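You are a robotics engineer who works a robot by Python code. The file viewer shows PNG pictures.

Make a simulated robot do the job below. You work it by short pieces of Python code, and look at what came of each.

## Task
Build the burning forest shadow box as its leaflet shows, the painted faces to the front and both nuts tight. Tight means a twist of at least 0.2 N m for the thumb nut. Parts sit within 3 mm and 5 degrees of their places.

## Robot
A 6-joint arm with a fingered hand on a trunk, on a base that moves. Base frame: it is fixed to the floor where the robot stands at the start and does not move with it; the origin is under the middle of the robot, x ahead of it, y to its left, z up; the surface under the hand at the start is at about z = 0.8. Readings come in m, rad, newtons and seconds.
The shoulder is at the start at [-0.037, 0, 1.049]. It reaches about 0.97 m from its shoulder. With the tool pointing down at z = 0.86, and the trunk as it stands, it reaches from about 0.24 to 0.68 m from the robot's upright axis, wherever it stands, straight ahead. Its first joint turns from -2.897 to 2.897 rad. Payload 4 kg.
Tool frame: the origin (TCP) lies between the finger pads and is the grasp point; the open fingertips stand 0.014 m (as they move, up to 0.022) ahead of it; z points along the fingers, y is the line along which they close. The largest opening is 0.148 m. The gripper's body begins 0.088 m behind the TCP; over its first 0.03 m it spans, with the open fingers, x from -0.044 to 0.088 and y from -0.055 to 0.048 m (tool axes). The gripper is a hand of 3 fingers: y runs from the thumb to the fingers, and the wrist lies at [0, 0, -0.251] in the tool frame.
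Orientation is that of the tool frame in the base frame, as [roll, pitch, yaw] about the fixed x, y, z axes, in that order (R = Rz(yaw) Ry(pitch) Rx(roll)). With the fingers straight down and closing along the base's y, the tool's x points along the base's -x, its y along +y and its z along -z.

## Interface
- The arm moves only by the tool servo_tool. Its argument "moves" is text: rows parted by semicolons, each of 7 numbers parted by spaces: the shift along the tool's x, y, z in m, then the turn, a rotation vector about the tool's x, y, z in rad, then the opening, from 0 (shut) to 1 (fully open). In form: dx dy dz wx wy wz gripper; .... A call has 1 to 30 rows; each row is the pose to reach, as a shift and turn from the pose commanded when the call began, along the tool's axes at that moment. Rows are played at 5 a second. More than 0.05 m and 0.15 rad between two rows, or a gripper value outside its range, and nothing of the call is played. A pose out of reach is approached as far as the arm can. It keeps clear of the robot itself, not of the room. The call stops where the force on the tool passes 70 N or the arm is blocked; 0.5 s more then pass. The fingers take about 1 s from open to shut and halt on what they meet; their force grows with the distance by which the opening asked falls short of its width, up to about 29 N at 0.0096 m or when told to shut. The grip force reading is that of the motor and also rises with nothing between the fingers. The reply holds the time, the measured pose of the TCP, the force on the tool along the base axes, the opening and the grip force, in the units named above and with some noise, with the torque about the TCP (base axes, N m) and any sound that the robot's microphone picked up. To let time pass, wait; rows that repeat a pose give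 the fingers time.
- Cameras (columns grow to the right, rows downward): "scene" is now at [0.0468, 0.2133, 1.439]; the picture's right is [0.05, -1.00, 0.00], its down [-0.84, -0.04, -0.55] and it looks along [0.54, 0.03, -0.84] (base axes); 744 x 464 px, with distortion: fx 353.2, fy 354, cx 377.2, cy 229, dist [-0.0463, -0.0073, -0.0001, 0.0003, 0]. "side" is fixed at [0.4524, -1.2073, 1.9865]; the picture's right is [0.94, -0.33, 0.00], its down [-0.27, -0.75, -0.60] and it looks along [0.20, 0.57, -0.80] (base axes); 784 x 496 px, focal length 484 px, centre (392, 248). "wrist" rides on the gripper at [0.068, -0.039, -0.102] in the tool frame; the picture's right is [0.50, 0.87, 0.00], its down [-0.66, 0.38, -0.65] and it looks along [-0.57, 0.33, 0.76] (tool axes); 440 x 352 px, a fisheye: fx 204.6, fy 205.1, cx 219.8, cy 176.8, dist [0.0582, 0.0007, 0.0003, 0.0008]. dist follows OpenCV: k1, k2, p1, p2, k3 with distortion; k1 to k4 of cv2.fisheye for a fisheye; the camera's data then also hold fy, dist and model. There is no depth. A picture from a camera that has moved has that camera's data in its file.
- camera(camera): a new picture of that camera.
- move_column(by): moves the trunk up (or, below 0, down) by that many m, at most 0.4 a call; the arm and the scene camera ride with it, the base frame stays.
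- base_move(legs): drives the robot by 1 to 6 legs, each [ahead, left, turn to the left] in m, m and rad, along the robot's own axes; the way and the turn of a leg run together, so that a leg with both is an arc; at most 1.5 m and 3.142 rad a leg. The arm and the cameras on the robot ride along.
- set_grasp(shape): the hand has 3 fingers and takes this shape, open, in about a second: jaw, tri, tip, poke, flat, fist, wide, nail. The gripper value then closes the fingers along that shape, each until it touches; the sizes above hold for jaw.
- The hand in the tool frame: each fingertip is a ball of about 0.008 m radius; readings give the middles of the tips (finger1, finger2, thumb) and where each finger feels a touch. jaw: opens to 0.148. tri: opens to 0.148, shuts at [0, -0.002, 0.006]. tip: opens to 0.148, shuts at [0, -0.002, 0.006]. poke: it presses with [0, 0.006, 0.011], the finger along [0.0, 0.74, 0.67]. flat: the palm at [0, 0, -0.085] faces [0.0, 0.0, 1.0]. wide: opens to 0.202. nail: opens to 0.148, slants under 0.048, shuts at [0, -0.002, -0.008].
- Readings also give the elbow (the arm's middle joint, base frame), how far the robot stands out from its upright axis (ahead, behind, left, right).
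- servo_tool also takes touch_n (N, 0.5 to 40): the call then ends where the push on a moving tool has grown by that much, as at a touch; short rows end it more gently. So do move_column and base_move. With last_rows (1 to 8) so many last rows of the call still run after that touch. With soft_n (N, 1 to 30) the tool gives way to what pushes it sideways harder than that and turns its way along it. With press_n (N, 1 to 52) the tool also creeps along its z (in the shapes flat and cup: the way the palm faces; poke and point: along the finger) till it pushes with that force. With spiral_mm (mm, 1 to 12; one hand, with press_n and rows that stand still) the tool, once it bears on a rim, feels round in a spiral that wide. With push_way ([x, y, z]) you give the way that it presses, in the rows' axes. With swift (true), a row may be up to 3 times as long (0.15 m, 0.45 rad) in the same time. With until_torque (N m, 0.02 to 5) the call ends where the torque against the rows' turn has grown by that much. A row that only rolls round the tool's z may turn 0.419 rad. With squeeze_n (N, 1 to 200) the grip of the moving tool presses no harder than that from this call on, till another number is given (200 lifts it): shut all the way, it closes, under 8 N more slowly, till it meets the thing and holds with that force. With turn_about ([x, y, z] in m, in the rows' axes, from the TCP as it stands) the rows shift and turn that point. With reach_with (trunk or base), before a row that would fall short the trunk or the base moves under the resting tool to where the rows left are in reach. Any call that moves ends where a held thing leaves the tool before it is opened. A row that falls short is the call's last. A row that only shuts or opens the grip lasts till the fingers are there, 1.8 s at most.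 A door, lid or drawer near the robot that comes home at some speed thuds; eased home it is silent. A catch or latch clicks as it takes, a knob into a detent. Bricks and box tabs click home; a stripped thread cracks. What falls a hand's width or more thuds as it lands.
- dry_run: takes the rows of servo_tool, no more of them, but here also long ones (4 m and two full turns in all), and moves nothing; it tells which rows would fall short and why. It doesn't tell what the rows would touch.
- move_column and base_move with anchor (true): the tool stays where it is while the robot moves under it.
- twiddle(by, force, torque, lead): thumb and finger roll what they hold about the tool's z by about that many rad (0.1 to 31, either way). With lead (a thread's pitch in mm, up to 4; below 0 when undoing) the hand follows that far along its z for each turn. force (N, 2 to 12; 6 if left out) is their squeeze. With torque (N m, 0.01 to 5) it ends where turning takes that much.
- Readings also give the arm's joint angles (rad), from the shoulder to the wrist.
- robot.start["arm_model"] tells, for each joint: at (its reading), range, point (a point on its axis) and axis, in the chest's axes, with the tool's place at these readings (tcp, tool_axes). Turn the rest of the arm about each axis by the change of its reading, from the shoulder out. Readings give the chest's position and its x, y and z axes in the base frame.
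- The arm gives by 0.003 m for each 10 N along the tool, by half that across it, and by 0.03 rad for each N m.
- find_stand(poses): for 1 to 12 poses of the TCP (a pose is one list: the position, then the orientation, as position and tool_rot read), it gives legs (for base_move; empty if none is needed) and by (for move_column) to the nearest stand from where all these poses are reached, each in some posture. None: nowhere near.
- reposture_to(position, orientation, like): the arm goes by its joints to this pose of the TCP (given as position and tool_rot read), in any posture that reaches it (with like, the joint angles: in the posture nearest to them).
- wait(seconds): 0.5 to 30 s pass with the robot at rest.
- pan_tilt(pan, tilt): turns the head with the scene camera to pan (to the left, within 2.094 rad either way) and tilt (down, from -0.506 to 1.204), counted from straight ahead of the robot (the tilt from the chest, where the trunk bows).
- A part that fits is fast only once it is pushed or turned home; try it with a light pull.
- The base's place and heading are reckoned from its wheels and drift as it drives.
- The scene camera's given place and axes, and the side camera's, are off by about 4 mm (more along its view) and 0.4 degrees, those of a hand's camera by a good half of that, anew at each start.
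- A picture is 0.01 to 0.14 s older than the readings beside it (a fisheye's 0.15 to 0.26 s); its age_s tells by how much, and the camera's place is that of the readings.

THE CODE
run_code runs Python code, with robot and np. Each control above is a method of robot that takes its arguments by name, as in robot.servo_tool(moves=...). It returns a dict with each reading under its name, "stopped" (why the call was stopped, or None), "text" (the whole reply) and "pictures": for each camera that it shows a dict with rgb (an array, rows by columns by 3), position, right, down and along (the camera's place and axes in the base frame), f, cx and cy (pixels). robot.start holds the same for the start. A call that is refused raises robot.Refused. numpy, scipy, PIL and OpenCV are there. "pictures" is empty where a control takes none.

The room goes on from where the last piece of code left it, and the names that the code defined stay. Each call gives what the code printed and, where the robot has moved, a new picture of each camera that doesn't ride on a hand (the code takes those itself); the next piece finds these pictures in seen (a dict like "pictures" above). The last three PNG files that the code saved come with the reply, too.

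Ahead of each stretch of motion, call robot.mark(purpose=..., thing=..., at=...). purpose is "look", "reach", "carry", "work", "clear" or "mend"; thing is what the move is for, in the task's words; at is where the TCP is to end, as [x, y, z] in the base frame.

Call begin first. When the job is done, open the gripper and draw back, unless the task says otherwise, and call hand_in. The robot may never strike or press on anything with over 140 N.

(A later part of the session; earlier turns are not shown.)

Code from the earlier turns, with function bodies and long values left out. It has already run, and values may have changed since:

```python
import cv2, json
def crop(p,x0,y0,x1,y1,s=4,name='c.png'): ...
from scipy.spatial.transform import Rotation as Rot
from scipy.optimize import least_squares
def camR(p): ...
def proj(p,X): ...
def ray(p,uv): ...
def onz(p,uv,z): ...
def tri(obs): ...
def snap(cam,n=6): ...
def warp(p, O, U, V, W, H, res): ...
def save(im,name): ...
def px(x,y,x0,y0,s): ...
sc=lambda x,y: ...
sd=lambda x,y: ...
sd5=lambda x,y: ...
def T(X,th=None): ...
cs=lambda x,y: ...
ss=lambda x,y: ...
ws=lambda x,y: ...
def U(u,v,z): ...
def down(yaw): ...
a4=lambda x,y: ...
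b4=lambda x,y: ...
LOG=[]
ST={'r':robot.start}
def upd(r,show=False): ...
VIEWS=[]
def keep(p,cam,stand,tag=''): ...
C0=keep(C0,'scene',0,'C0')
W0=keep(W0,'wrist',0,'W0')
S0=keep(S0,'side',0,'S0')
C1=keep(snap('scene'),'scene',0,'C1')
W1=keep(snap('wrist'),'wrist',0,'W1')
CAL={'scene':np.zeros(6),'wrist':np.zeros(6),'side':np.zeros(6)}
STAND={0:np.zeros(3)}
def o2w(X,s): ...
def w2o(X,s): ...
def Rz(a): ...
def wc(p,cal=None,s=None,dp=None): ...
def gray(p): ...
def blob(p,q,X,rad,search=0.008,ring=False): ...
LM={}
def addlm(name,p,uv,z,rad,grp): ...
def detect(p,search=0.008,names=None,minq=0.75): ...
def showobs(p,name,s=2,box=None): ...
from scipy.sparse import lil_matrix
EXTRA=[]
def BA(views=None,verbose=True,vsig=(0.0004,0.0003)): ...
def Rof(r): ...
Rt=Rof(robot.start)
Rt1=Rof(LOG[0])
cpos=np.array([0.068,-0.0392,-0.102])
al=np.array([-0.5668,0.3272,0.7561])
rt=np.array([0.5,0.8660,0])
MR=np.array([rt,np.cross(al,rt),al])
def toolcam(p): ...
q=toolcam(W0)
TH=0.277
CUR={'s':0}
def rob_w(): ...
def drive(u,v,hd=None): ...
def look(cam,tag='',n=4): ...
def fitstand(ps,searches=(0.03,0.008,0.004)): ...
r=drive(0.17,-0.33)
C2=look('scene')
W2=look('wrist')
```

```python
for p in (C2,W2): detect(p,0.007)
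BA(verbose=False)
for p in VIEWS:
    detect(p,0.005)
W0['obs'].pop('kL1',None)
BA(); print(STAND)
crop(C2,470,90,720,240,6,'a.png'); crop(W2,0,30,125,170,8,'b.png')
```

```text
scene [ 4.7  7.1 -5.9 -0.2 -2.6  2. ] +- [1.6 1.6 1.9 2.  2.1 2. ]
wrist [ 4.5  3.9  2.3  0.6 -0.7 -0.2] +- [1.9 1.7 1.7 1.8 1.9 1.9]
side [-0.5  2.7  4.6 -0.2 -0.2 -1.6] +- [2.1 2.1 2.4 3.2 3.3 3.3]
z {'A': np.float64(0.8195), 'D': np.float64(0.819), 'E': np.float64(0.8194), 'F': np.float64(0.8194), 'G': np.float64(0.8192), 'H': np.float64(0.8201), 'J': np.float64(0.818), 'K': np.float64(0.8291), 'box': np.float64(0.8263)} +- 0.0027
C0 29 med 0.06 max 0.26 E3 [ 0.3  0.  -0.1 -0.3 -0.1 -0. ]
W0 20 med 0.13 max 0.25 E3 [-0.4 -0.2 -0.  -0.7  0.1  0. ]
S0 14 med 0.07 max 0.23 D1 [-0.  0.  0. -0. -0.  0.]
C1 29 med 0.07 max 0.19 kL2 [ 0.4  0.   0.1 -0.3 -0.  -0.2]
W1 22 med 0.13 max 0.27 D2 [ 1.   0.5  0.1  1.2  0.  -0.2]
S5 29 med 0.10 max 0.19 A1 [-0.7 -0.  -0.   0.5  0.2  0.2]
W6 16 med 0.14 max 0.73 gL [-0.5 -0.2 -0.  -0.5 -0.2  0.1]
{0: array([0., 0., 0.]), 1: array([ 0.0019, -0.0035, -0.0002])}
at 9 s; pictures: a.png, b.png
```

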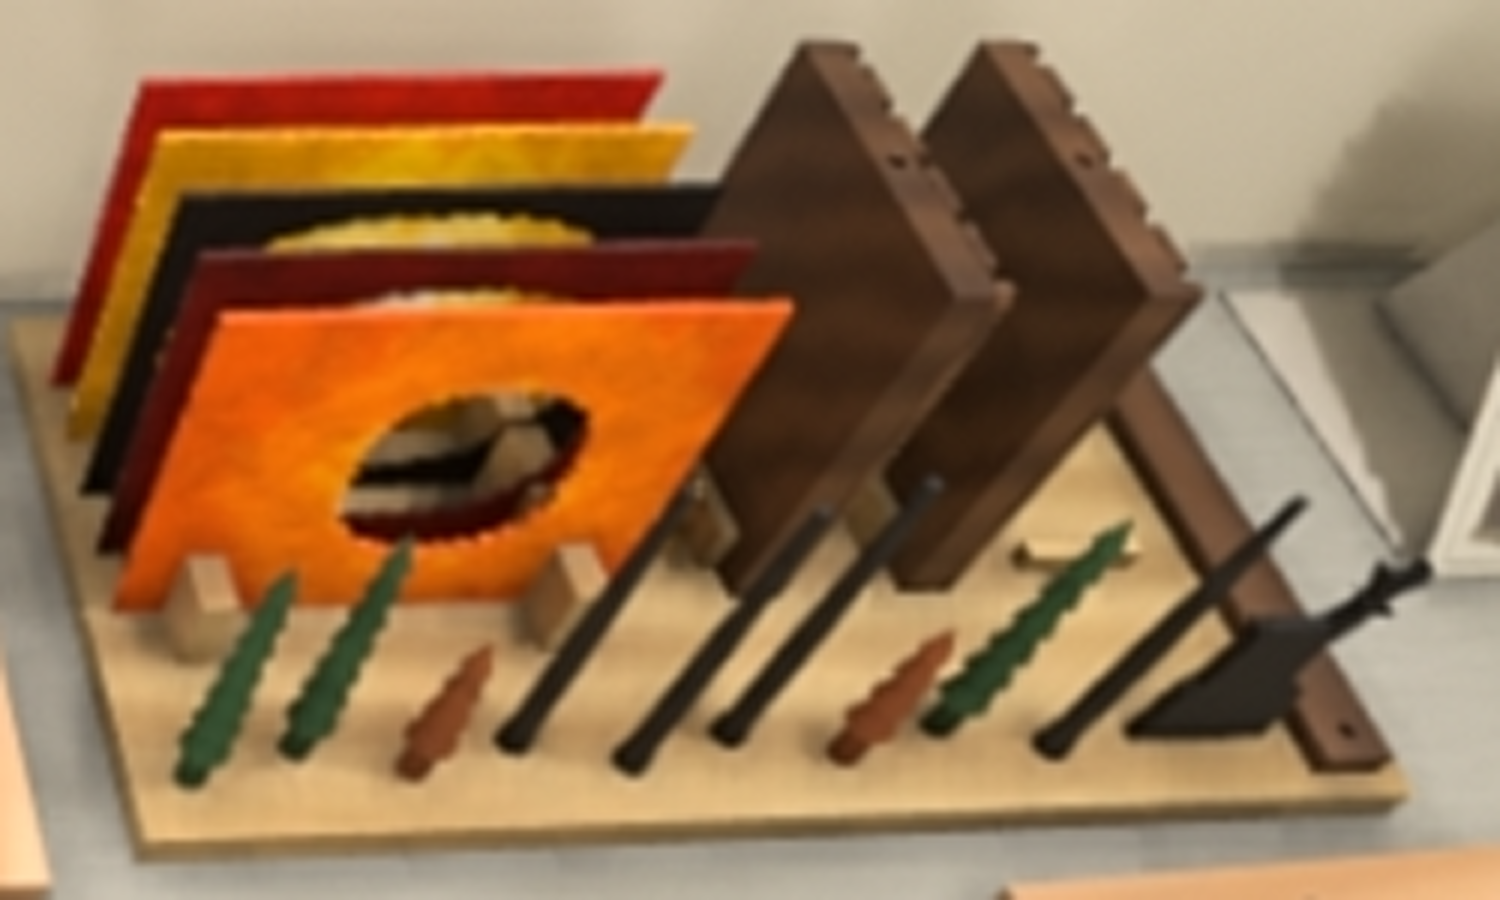

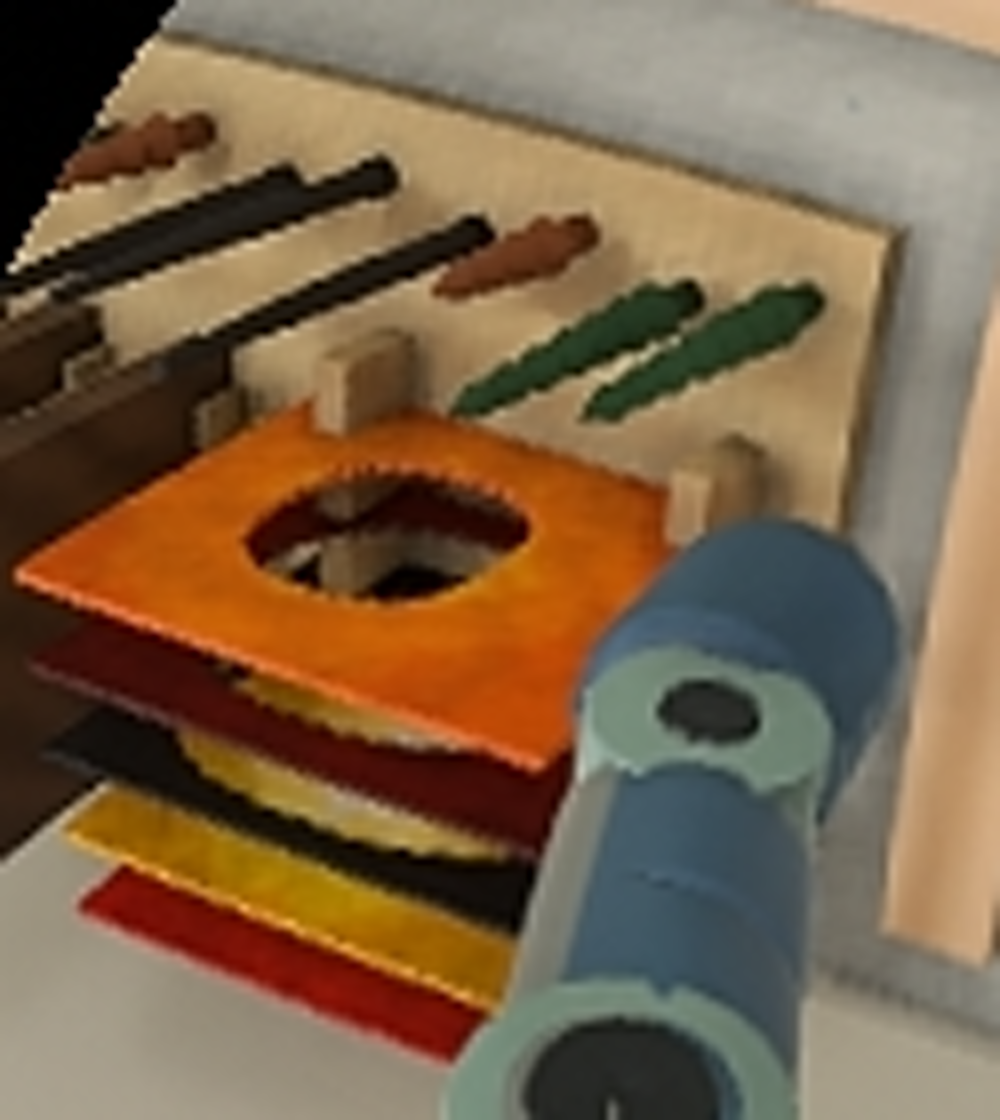

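```python
def Q(p): return wc(p,dp=p.get('dp'))
c2=lambda x,y:px(x,y,470,90,6); w2=lambda x,y:px(x,y,0,30,8)
tr={'g1':((190,773),(294,572),(290,693),(397,472),(152,355),(135,148)),
'g2':((294,745),(409,537),(364,662),(478,438),(227,408),(215,200)),
'r1':((411,768),(489,647),(459,667),(540,535),(261,482),(254,358)),
'k1':((512,740),(690,488),(529,637),(692,370),(339,538),(334,290)),
'k2':((629,763),(824,513),(620,642),(796,374),(375,618),(373,372)),
'k3':((726,733),(933,482),(686,611),(866,348),(458,676),(464,432)),
'r2':((843,752),(952,630),(776,614),(868,488),(499,759),(503,638)),
'g3':((936,722),(1130,522),(840,588),(997,372),(586,822),(602,626)),
'k4':((1050,744),(1303,500),(923,592),(1118,342),(630,915),(652,677))}
TREE={}
for k,(b2,t2,b0,t0,bs,ts) in tr.items():
    Xb,eb=tri([(Q(C2),c2(*b2)),(Q(C0),sc(*b0)),(Q(S0),sd(*bs))]); Xt,et=tri([(Q(C2),c2(*t2)),(Q(C0),sc(*t0)),(Q(S0),sd(*ts))])
    TREE[k]=(T(Xb),T(Xt)); print(k,T(Xb),T(Xt),np.abs(eb).max(),np.abs(et).max())
for k,(a,b) in {'orTL':((221,314),(232,142)),'orTR':((794,301),(441,353)),'drTL':((200,257),(278,120)),'drTR':((759,242),(488,328)),'bkTL':((184,199),(323,100)),'yTL':((162,132),(368,80)),'yTR':((696,126),(583,285)),'rTL':((144,81),(412,60)),'rTR':((664,72),(628,262)),
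  'w1':((898,161),(612,364)),'w2':((1083,161),(702,452)),'barhole':((1346,731),(612,958)),'trayFL':((140,843),(78,403)),'trayFR':((1408,792),(604,1035))}.items():
    X,e=tri([(Q(C2),c2(*a)),(Q(S0),sd5(*b))]); print(k,T(X),np.abs(e).max())
for k,(uv,z) in {'nut1':((799,690),.83),'nut2':((485,545),.83),'barhole2':((937,755),.831),'deerL':((520,845),.822),'deerR':((588,918),.822),'rail1':((673,780),.83),'rail2':((830,686),.83),'trayBR':((1008,773),.822)}.items(): print(k,T(onz(Q(S0),sd5(*uv),z)))
for n in LM:
    if LM[n]['grp']=='box': print(n,T(LM[n]['X']))
```

```text
g1 [ 0.6323 -0.3331  0.8192] [ 0.6321 -0.3329  0.9504] 0.27 0.39
g2 [ 0.6435 -0.3804  0.819 ] [ 0.644  -0.3796  0.9514] 0.38 0.4
r1 [ 0.6305 -0.427   0.8184] [ 0.6297 -0.4272  0.9016] 0.07 0.54
k1 [ 0.6415 -0.4744  0.8185] [ 0.6412 -0.474   0.9762] 0.23 0.16
k2 [ 0.6283 -0.5209  0.8177] [ 0.6285 -0.5202  0.9759] 0.14 0.47
k3 [ 0.6399 -0.5682  0.8187] [ 0.6399 -0.5674  0.9761] 0.3 0.11
r2 [ 0.6273 -0.6151  0.8194] [ 0.6275 -0.6141  0.9013] 0.19 0.18
g3 [ 0.6381 -0.6627  0.8201] [ 0.6385 -0.6622  0.9516] 0.54 0.5
k4 [ 0.6256 -0.7097  0.8189] [ 0.6256 -0.7078  0.9753] 0.32 0.96
orTL [ 0.7242 -0.3199  0.9866] 0.47
orTR [ 0.719  -0.5399  0.9897] 0.14
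drTL [ 0.7575 -0.3203  0.9862] 0.18
drTR [ 0.7524 -0.5398  0.9896] 0.11
bkTL [ 0.7902 -0.322   0.9869] 0.38
yTL [ 0.8257 -0.3222  0.988 ] 0.42
yTR [ 0.821  -0.5423  0.9882] 0.24
rTL [ 0.8591 -0.323   0.9876] 0.07
rTR [ 0.8551 -0.5423  0.9879] 0.31
w1 [ 0.7869 -0.6084  0.9981] 0.03
w2 [ 0.7852 -0.6876  0.998 ] 0.01
barhole [ 0.6188 -0.839   0.8301] 0.17
trayFL [ 0.6046 -0.3071  0.8128] 0.06
trayFR [ 0.5935 -0.8672  0.8154] 0.51
nut1 [ 0.8249 -0.7621  0.83  ]
nut2 [ 0.7407 -0.5675  0.83  ]
barhole2 [ 0.8583 -0.8433  0.831 ]
deerL [ 0.6268 -0.7489  0.822 ]
deerR [ 0.6281 -0.8084  0.822 ]
rail1 [ 0.7224 -0.7684  0.83  ]
rail2 [ 0.8419 -0.7705  0.83  ]
trayBR [ 0.889  -0.8728  0.822 ]
oL [0.4835 0.4147 0.8263]
oR [0.4842 0.3113 0.8263]
gL [0.4513 0.4424 0.8263]
kM [0.4514 0.4006 0.8263]
gR [0.4522 0.2929 0.8263]
kL1 [0.4193 0.46   0.8263]
kL2 [0.4195 0.4222 0.8263]
kR [0.4203 0.3208 0.8263]
gF [0.4207 0.2829 0.8263]
at 9 s; pictures: none, as the robot has not moved
```

```python
from scipy.spatial.transform import Slerp
RT=Rz(TH); D0=np.diag([-1.,1,-1])
def Ry(a): return Rot.from_rotvec([0,a,0]).as_matrix()
def Rx(a): return Rot.from_rotvec([a,0,0]).as_matrix()
def ori(yaw_deg,fwd_deg=0,left_deg=0):
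    "tool orientation in table frame; fwd: fingers point away from robot; left: fingers point to +v"
    return Rx(np.radians(left_deg))@Ry(-np.radians(fwd_deg))@Rz(np.radians(yaw_deg))@D0
def o2t(pos,R,s=None):
    s=STAND[CUR['s']] if s is None else s
    return T(o2w(pos,s)),RT.T@Rz(s[2])@R
def meas(): return o2t(ST['r']['position'],Rof(ST['r']))
CMD={'p':None,'R':None,'g':1.0}
def sync(): CMD['p'],CMD['R']=meas()
def rv(R): return Rot.from_matrix(R).as_rotvec()
def plan(wps,vmax=0.045,wmax=0.135,rnd=0.04,acc=3.0,endv=None):
    P=[CMD['p']];Rs=[CMD['R']];G=[CMD['g']]
    for w in wps:
        P.append(np.array(w[0],float)); Rs.append(w[1] if len(w)>1 and w[1] is not None else Rs[-1]); G.append(w[2] if len(w)>2 and w[2] is not None else G[-1])
    P=np.array(P); L=[max(np.linalg.norm(P[i+1]-P[i]),np.linalg.norm(rv(Rs[i].T@Rs[i+1]))*vmax/wmax,1e-5) for i in range(len(P)-1)]
    S=np.r_[0,np.cumsum(L)]; sl=Slerp(S,Rot.from_matrix(np.array(Rs)))
    lin=lambda s:np.array([np.interp(s,S,P[:,k]) for k in range(3)])
    def pos(s):
        for i in range(1,len(P)-1):
            r=min(rnd,L[i-1]/2,L[i]/2)
            if r>0 and abs(s-S[i])<r:
                t=(s-S[i]+r)/(2*r); return (1-t)**2*lin(S[i]-r)+2*t*(1-t)*P[i]+t*t*lin(S[i]+r)
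        return lin(s)
    n=1
    while True:
        k=np.arange(n)+.5; w=np.minimum(1,np.minimum(k/acc+.1,(n-k)/acc+.1))
        if S[-1]/w.sum()*w.max()<=vmax*(w.max()): break
        n+=1
    ss=np.minimum(np.cumsum(w)/w.sum()*S[-1],S[-1])
    return [(pos(s),sl(s).as_matrix(),float(np.interp(s,S,G))) for s in ss]
def rowtxt(rows):
    return ';'.join(' '.join('%.5f'%a for a in list((p-CMD['p'])@CMD['R'])+list(rv(CMD['R'].T@R))+[min(1,max(0,g))]) for p,R,g in rows)
def report(r):
    p,R=meas()
    print('t%.1f'%r['clock'],'meas',p,'d-cmd(mm)',((p-CMD['p'])*1000).round(1),'rot(mrad)',(rv(R@CMD['R'].T)*1000).round(0),'F',(RT.T@np.array(r['wrist_force'])).round(1),'M',(RT.T@np.array(r['wrist_torque'])).round(2),'open',r['opening'],'gf',r['grip_force'],'| STOP: '+r['stopped'] if r['stopped'] else '')
    known=('clock','position','tool_rot','wrist_force:','wrist_torque:','opening','grip_force','shape','fingertips','joint angles','elbow','trunk travel','robot x','stands out','chest','head pan','stops so','stopped')
    for l in r['text'].split('\n'):
        if not l.startswith(known): print('   ',l)
def play(rows,quiet=False,**kw):
    for i in range(0,len(rows),30):
        part=rows[i:i+30]; r=upd(robot.servo_tool(moves=rowtxt(part),**kw))
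        CMD['p'],CMD['R'],CMD['g']=part[-1]; LOG[-1]['cmd']=(CMD['p'].copy(),CMD['R'].copy())
        if not quiet or r['stopped']: report(r)
        if r['stopped'] or 'press_n' in kw or 'soft_n' in kw:
            sync()
            if r['stopped']: break
    return r
def dry(rows):
    step=max(1,int(np.ceil(len(rows)/30))); t=robot.dry_run(moves=rowtxt(rows[::-1][::step][::-1]))['text']; return t.split('\n')[0]
def mark(purpose,thing,p): robot.mark(purpose=purpose,thing=thing,at=[round(float(a),4) for a in w2o(U(*p),STAND[CUR['s']])])
def go(wps,purpose=None,thing=None,at=None,check=True,vmax=0.045,rnd=0.04,**kw):
    rows=plan(wps,vmax=vmax,rnd=rnd)
    if check:
        t=dry(rows)
        if 'short' in t: raise RuntimeError(t)
    if purpose: mark(purpose,thing,rows[-1][0] if at is None else at)
    return play(rows,**kw)
sync(); print(CMD)
rows=plan([([0.627,-0.50,1.08],ori(-25),0.3),([0.6274,-0.6146,1.005],ori(-30),0.16)],rnd=0.08); print(len(rows),dry(rows))
```

```text
{'p': array([ 0.4979, -0.0374,  1.2552]), 'R': array([[-0.995 ,  0.0994,  0.0029],
       [ 0.0994,  0.995 , -0.0009],
       [-0.003 , -0.0006, -1.    ]]), 'g': 1.0}
17 every row is in reach
at 9 s; pictures: scene, side
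```

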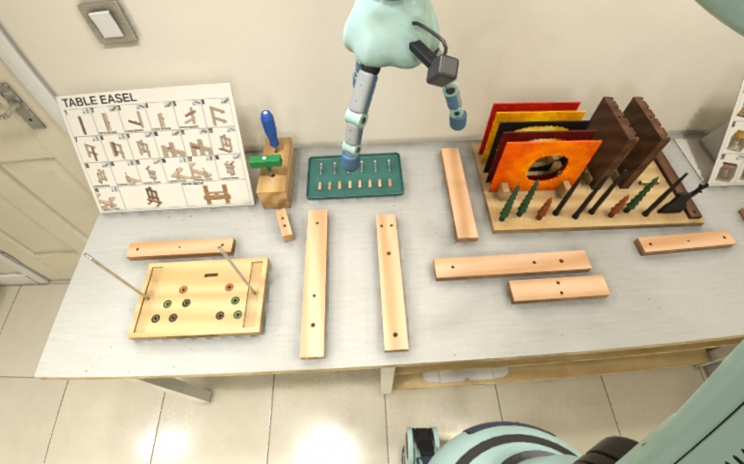

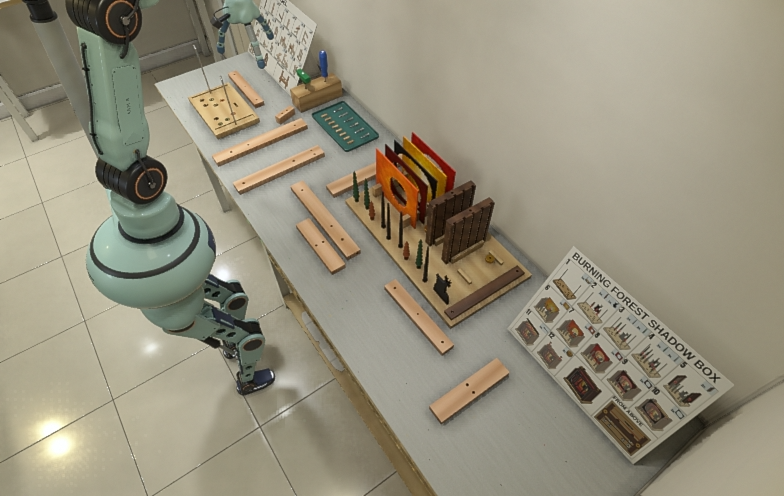

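```python
r=go([([0.615,-0.52,1.085],ori(-25),0.3),([0.6274,-0.6146,1.005],ori(-30),0.16)],'reach','short red tree',rnd=0.08)
print(r['text'])
W3=look('wrist'); C3=look('scene'); detect(W3,0.007); detect(C3,0.007); print(list(W3['obs']))
crop(W3,0,0,440,352,3,'a.png'); crop(C3,500,40,744,240,5,'b.png')
```

```text
t12.4 meas [ 0.6293 -0.6146  1.0048] d-cmd(mm) [ 1.9  0.  -0.2] rot(mrad) [3. 3. 1.] F [-0.  -0.1  0.5] M [ 0.01 -0.03  0.  ] open 0.023 gf 0.2 
    joints allow a turn about the tool's z of: [4.712, -1.222]
clock: 12.4
position: [0.7716, -0.4154, 1.0048]
tool_rot: [3.14, -0.004, 2.896]
wrist_force: [0.0, -0.1, 0.5]
wrist_torque: [0.02, -0.03, 0.0]
opening: 0.023
grip_force: 0.2
shape: jaw
fingertips: [[0.0117, 0.0074, 0.002], [-0.0115, 0.0068, 0.0026], [0.0005, -0.0142, 0.0037]]
joint angles: [0.539, 0.955, 0.0, 0.784, 0.056, 1.316, -1.696]
elbow: [0.4524, -0.2935, 1.3076]
joints allow a turn about the tool's z of: [4.712, -1.222]
trunk travel left (down, up): [-0.297, 0.019]
robot x, y, heading: [0.1472, -0.1825, 0.178]
stands out: [0.637, 0.26, 0.331, 0.406]
chest position: [0.098, -0.1848, 1.1523]
chest axes: [[0.9789, 0.1765, -0.1027], [-0.1774, 0.9841, 0.0], [0.1011, 0.0182, 0.9947]]
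head pan, tilt: [0.045, 0.995]
stops so far: 1
['F2', 'H1', 'H2', 'H3']
at 12 s; pictures: scene, side, a.png, b.png
```

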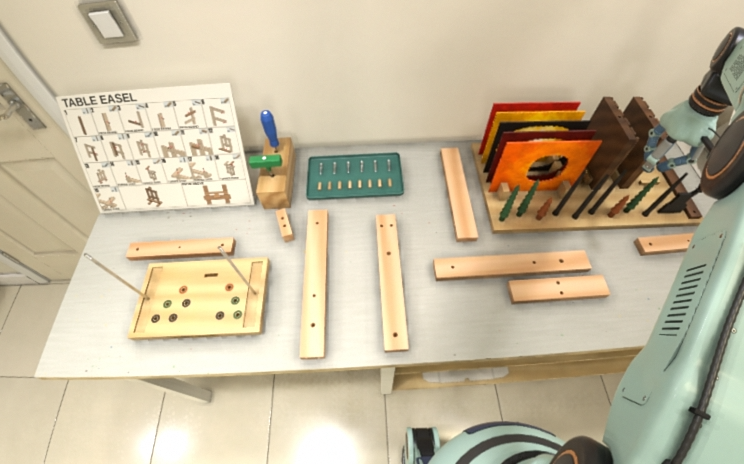

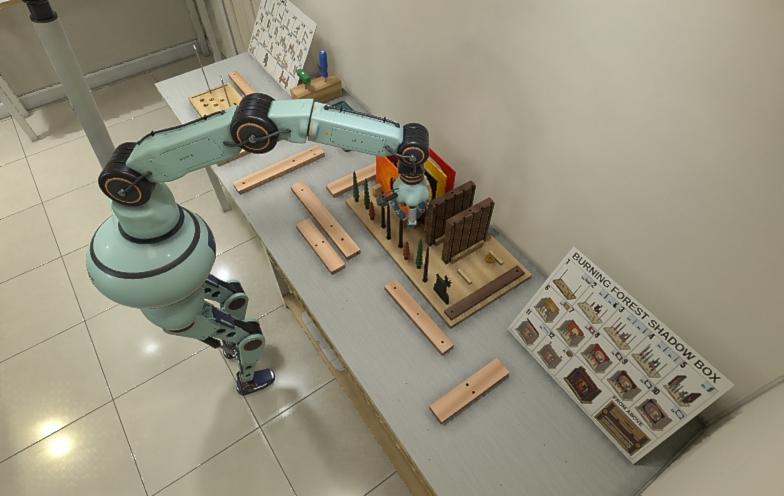

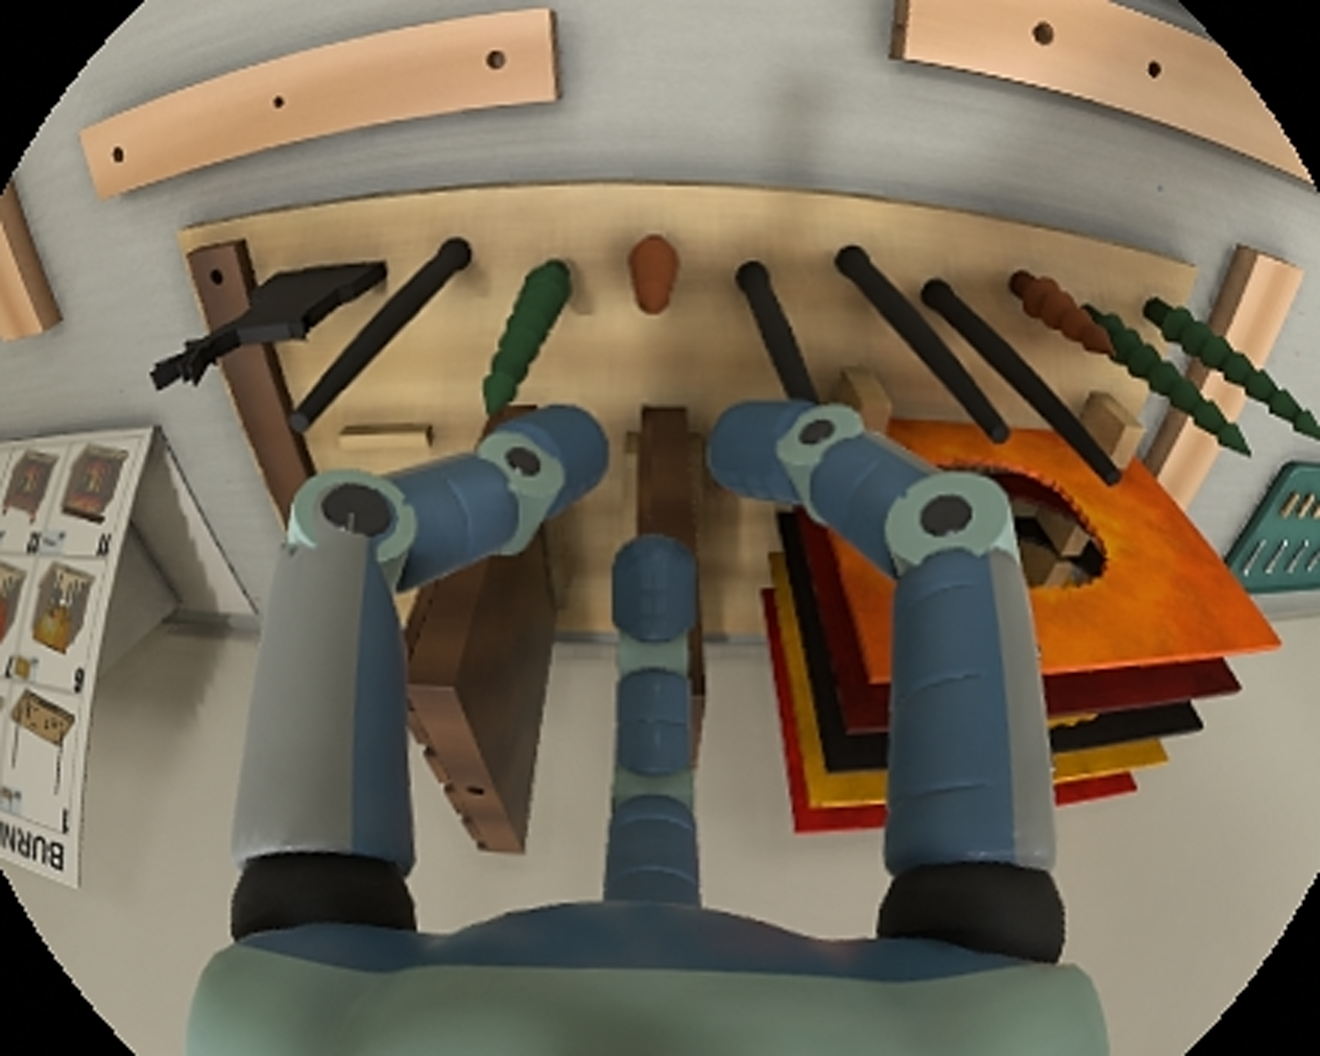

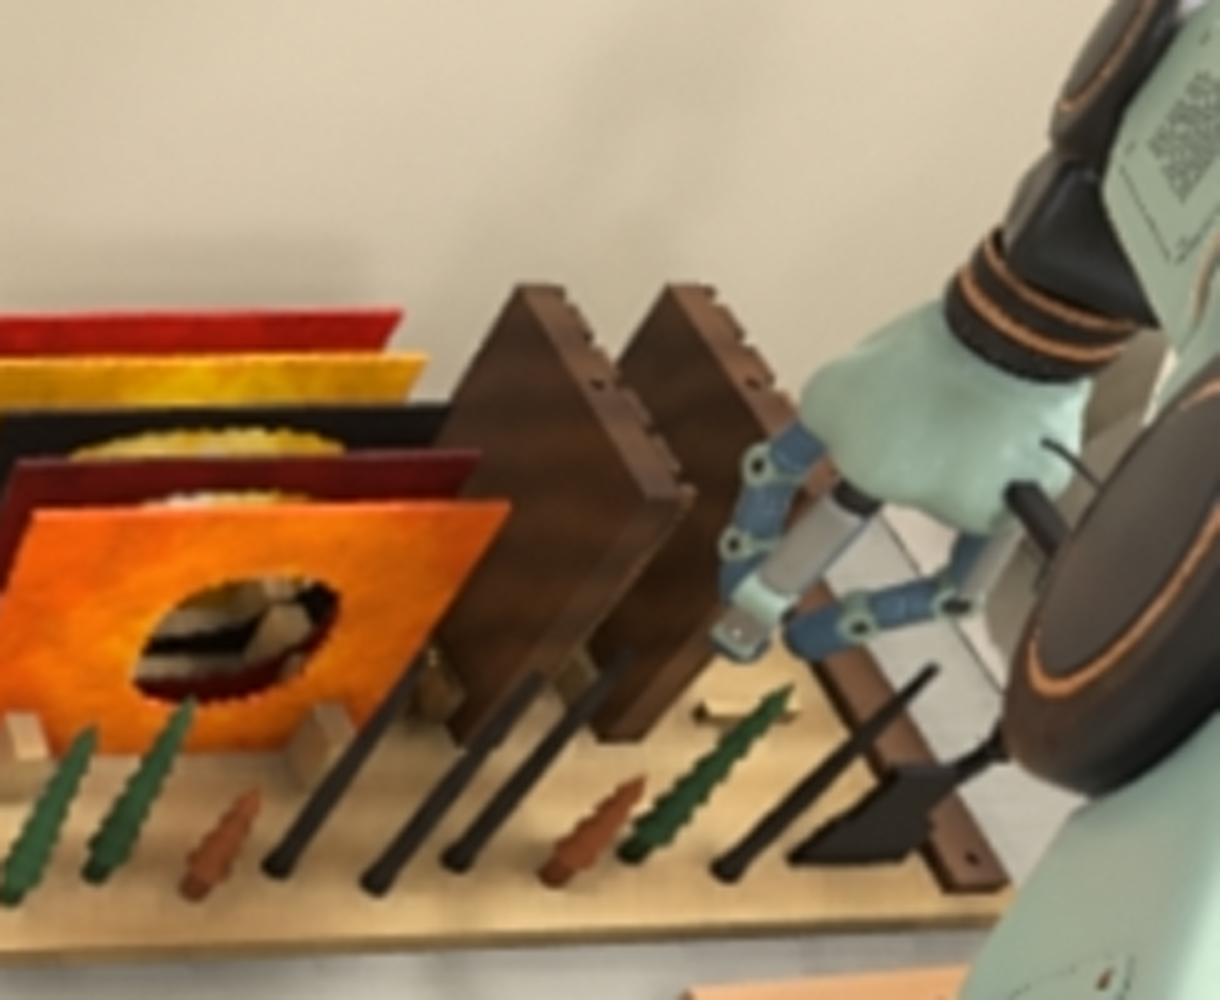

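```python
def overlay(p,q,polys,name,box=None,s=4,pts=(),gain=1.0):
    H,W=p['rgb'].shape[:2]; x0,y0,x1,y1=box or (0,0,W,H)
    im=cv2.resize(np.ascontiguousarray(p['rgb'][y0:y1,x0:x1]),None,fx=s,fy=s,interpolation=cv2.INTER_CUBIC)
    if gain!=1: im=(255*(im/255.)**(1/gain)).astype(np.uint8)
    f=lambda X:((proj(q,X)-[x0,y0]+.5)*s-.5)
    for pl in polys:
        pl=np.array(pl,float); d=np.concatenate([np.linspace(a,b,8) for a,b in zip(pl[:-1],pl[1:])]) if len(pl)<12 else pl
        cv2.polylines(im,[(f(d)*16).round().astype(np.int32)],False,(0,255,255),1,cv2.LINE_AA,4)
    for X in pts:
        c=f(np.array(X,float)).round().astype(int); cv2.drawMarker(im,tuple(map(int,c)),(255,0,255),cv2.MARKER_CROSS,9,1)
    if name: save(im,name)
    return im
def sphere_outline(q,c,r):
    d=np.array(c)-q['position']; D=np.linalg.norm(d); d/=D; a=np.cross(d,[0.3,0.5,0.8]); a/=np.linalg.norm(a); b=np.cross(d,a); t=np.linspace(0,2*np.pi,49)
    return np.array(c)-d*r*r/D+r*np.sqrt(1-r*r/D/D)*(np.cos(t)[:,None]*a+np.sin(t)[:,None]*b)
def TW(X): return np.asarray(X,float)@RT.T
q=toolcam(W3); overlay(W3,q,[sphere_outline(q,c,0.008) for c in W3['rd']['fingertips']],'a.png',(140,100,300,240),7,W3['rd']['fingertips'],1.4)
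q=toolcam(W0); overlay(W0,q,[sphere_outline(q,c,0.008) for c in W0['rd']['fingertips']],'b.png',(60,80,380,270),4,W0['rd']['fingertips'],1.4)
overlay(W3,wc(W3),[TW(v) for v in TREE.values()],'c.png',(60,0,440,180),4,[l['X'] for l in LM.values()],1.4)
print((W3['position']-np.array(r['position']))@Rof(r),W3['age_s'])
```

```text
[ 0.0674 -0.0386 -0.099 ] 0.244
at 12 s; pictures: a.png, b.png, c.png
```

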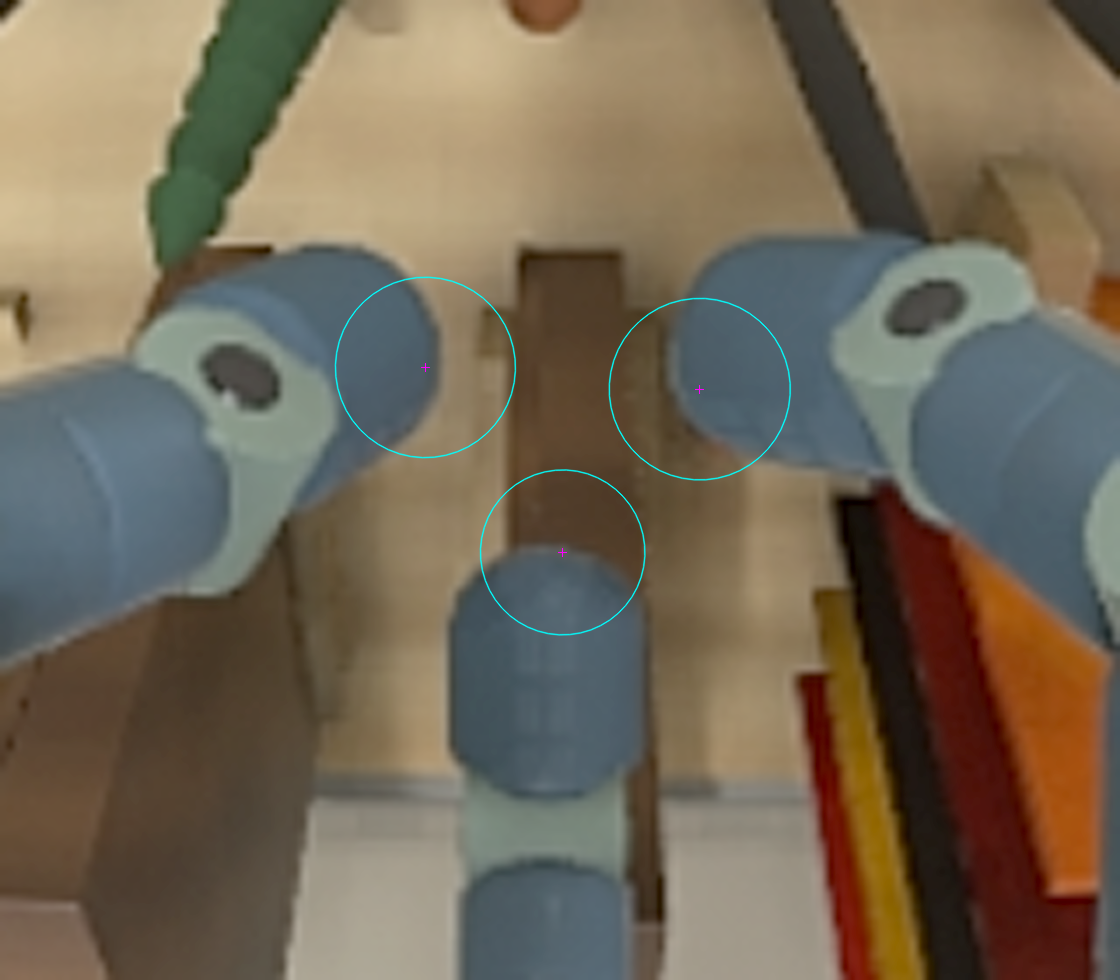

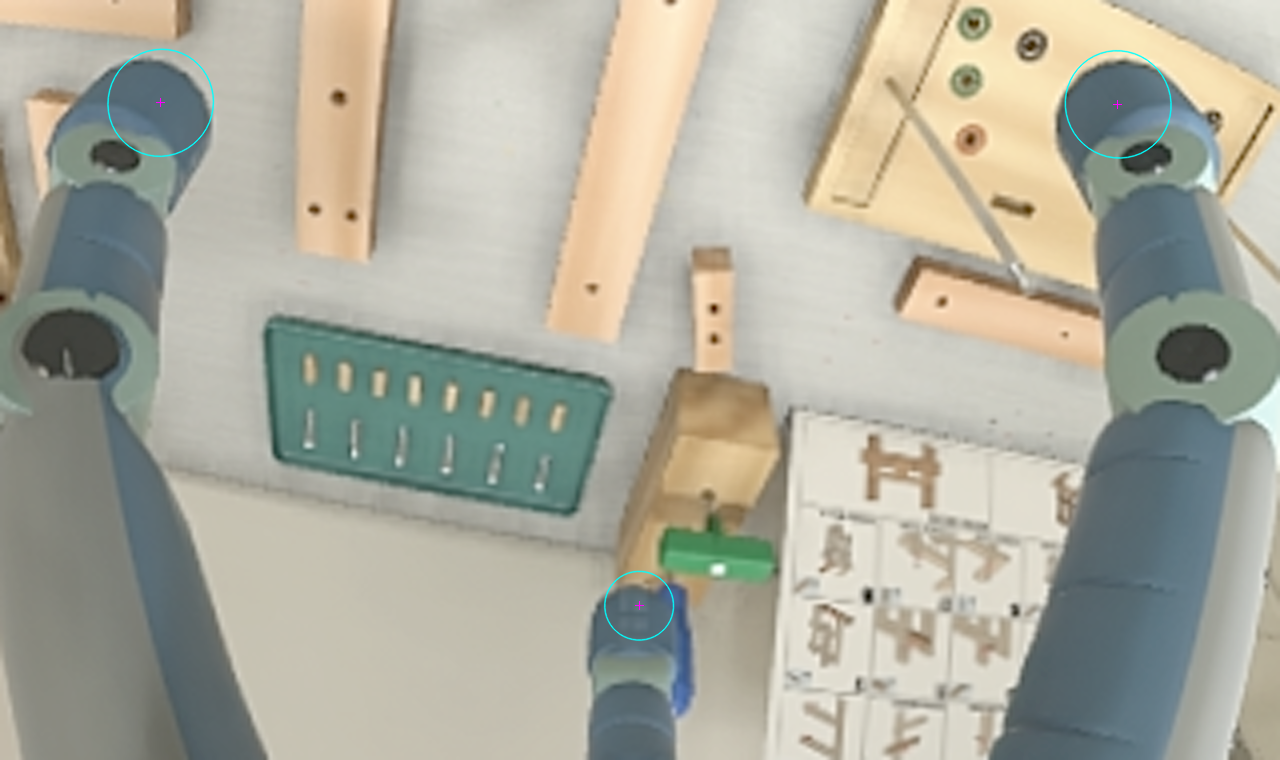

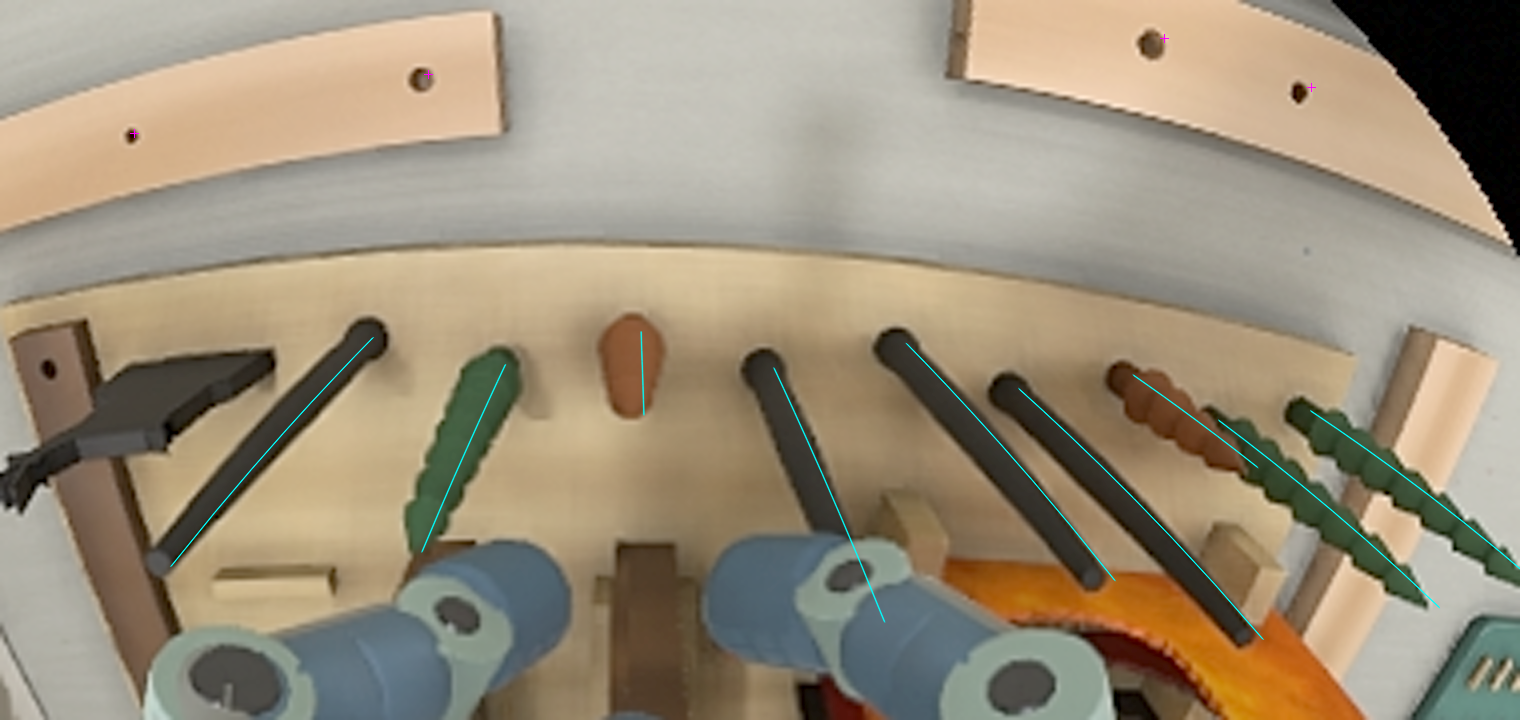

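```python
rr=robot.camera(camera='wrist'); p=rr['pictures']['wrist']; print(rr['taken'],p['age_s'],p['position'],W3['position'],np.abs(p['rgb'].astype(float)-W3['rgb']).mean())
p['cam']='wrist'; q=toolcam(p); overlay(p,q,[sphere_outline(q,c,0.008) for c in W3['rd']['fingertips']],'a.png',(140,100,300,240),5,W3['rd']['fingertips'],1.4)
```

```text
0.244 [ 0.6972 -0.4367  1.104 ] [ 0.6972 -0.4367  1.104 ] 2.930264290633609
at 12 s; pictures: a.png
```

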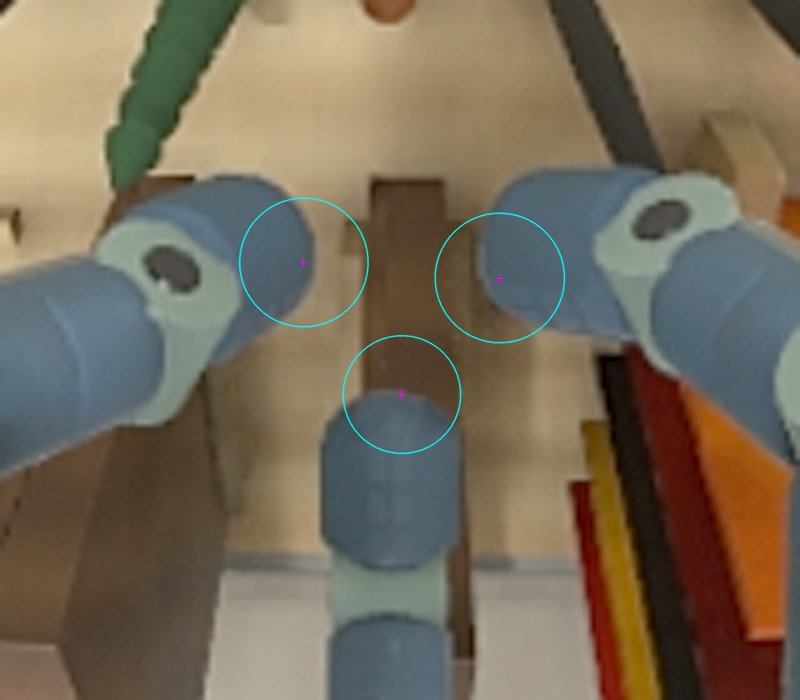

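```python
r=upd(robot.wait(seconds=0.5)); report(r); print(r['fingertips'],r['joint angles'])
W3o=W3; VIEWS.remove(W3) if False else None
VIEWS[:]=[p for p in VIEWS if p is not W3o]
W3=look('wrist'); detect(W3,0.007); print(W3['position'],(W3['position']-np.array(r['position']))@Rof(r))
q=toolcam(W3); overlay(W3,q,[sphere_outline(q,c,0.008) for c in W3['rd']['fingertips']],'a.png',(140,100,300,240),5,W3['rd']['fingertips'],1.4)
overlay(W3,wc(W3),[TW(v) for v in TREE.values()],'c.png',(60,0,440,180),4,[l['X'] for l in LM.values()],1.4);
```

```text
t12.9 meas [ 0.6293 -0.6141  1.0048] d-cmd(mm) [ 1.9  0.5 -0.2] rot(mrad) [3. 3. 1.] F [0.8 0.2 0. ] M [-0.02 -0.04  0.  ] open 0.0221 gf 0.1 
    mean force: [-0.27, -0.52, -0.07]
[[0.0166, 0.0104, 0.0058], [-0.017, 0.0097, 0.0058], [0.0001, -0.0192, 0.0065]] [0.539, 0.953, 0.0, 0.787, 0.056, 1.314, -1.696]
[ 0.6971 -0.4362  1.104 ] [ 0.0674 -0.0386 -0.099 ]
at 13 s; pictures: scene, side, a.png, c.png
```

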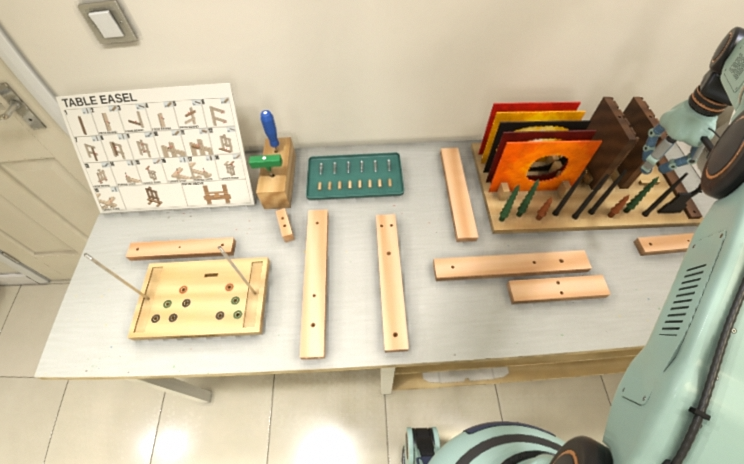

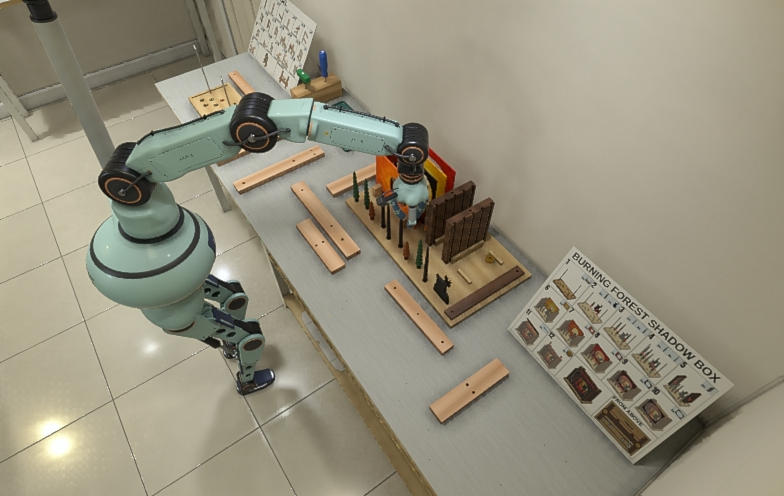

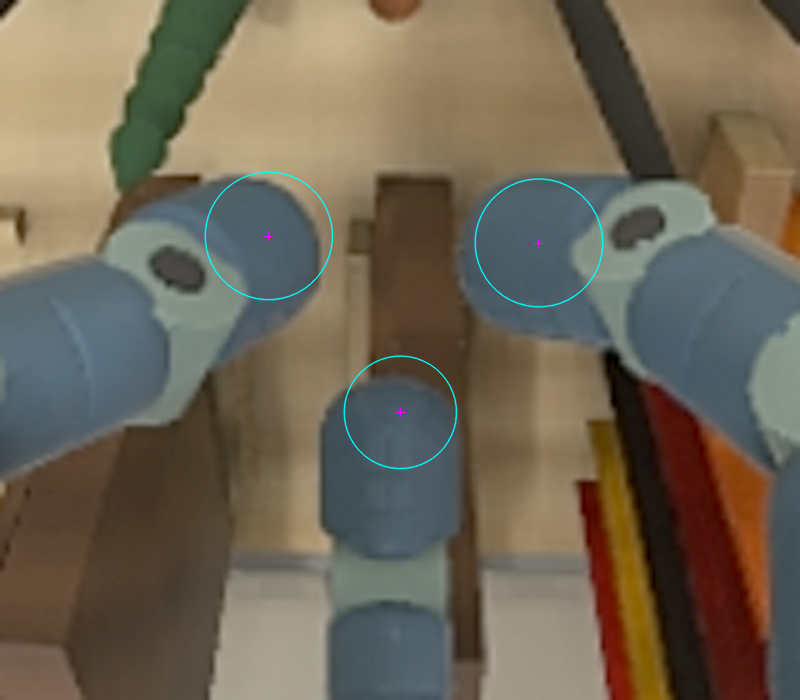

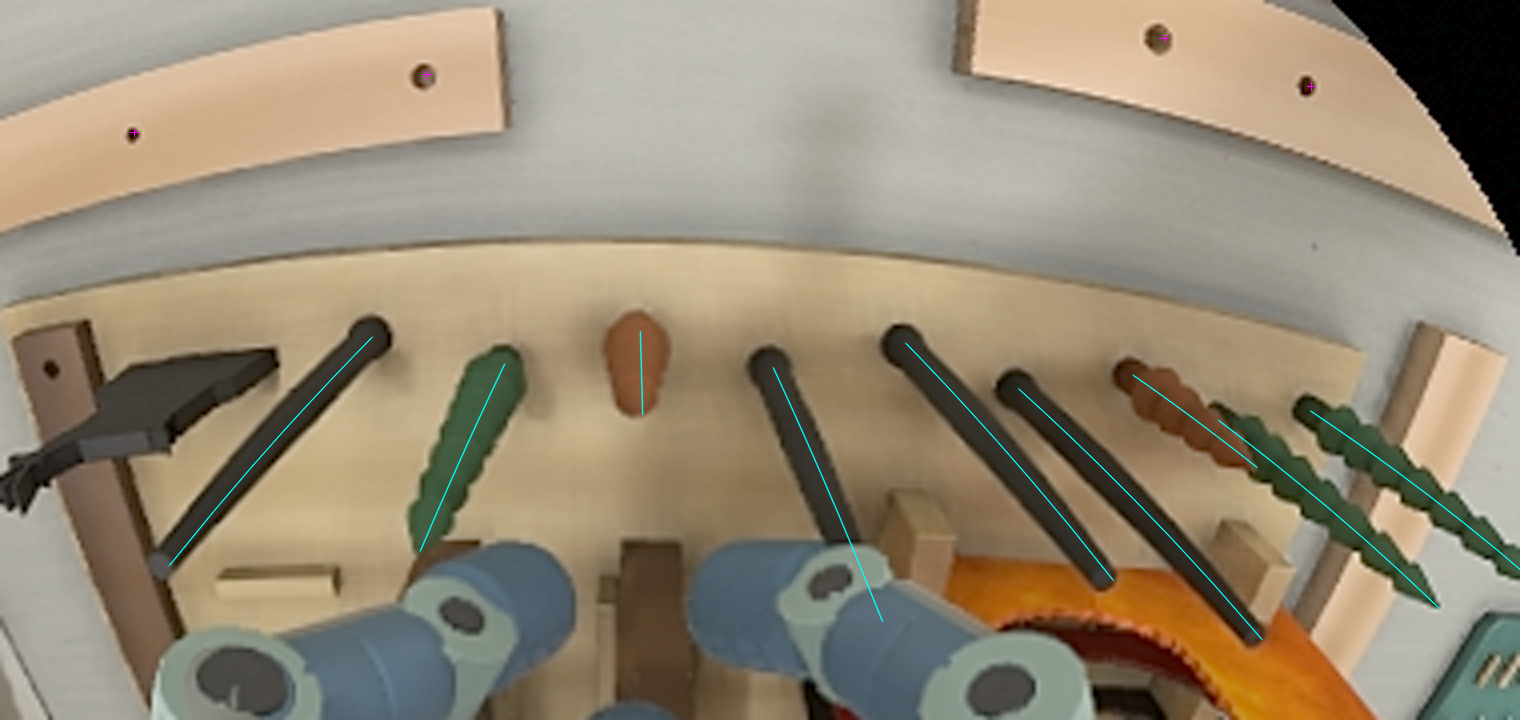

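```python
def profile(p,q,base,z0,z1,res=0.0002,half=0.015):
    b=TW(base); d=b-q['position']; d[2]=0; d/=np.linalg.norm(d); side=np.array([d[1],-d[0],0])
    pp=dict(q); im=warp(pp,[b[0]-side[0]*half,b[1]-side[1]*half,z1],side,[0,0,-1],int(2*half/res),int((z1-z0)/res),res)
    im=(255*(im/255.)**(1/1.5)).astype(np.uint8)
    for z in np.arange(np.ceil(z0*100)/100,z1,0.01):
        r_=int((z1-z)/res); cv2.line(im,(0,r_),(8,r_),(255,0,0)); cv2.putText(im,'%.2f'%z,(0,r_-2),0,.35,(255,0,0))
    return im
ims=[profile(W3,wc(W3),TREE[k][0],0.81,0.99) for k in('r1','g1','g2','k1','k4')]+[profile(C2,Q(C2),TREE[k][0],0.81,0.99) for k in('r1','g1','k2')]+[profile(S0,Q(S0),TREE[k][0],0.81,0.99) for k in('r2','g3')]
save(np.hstack(ims),'a.png')
```

```text
at 13 s; pictures: a.png
```

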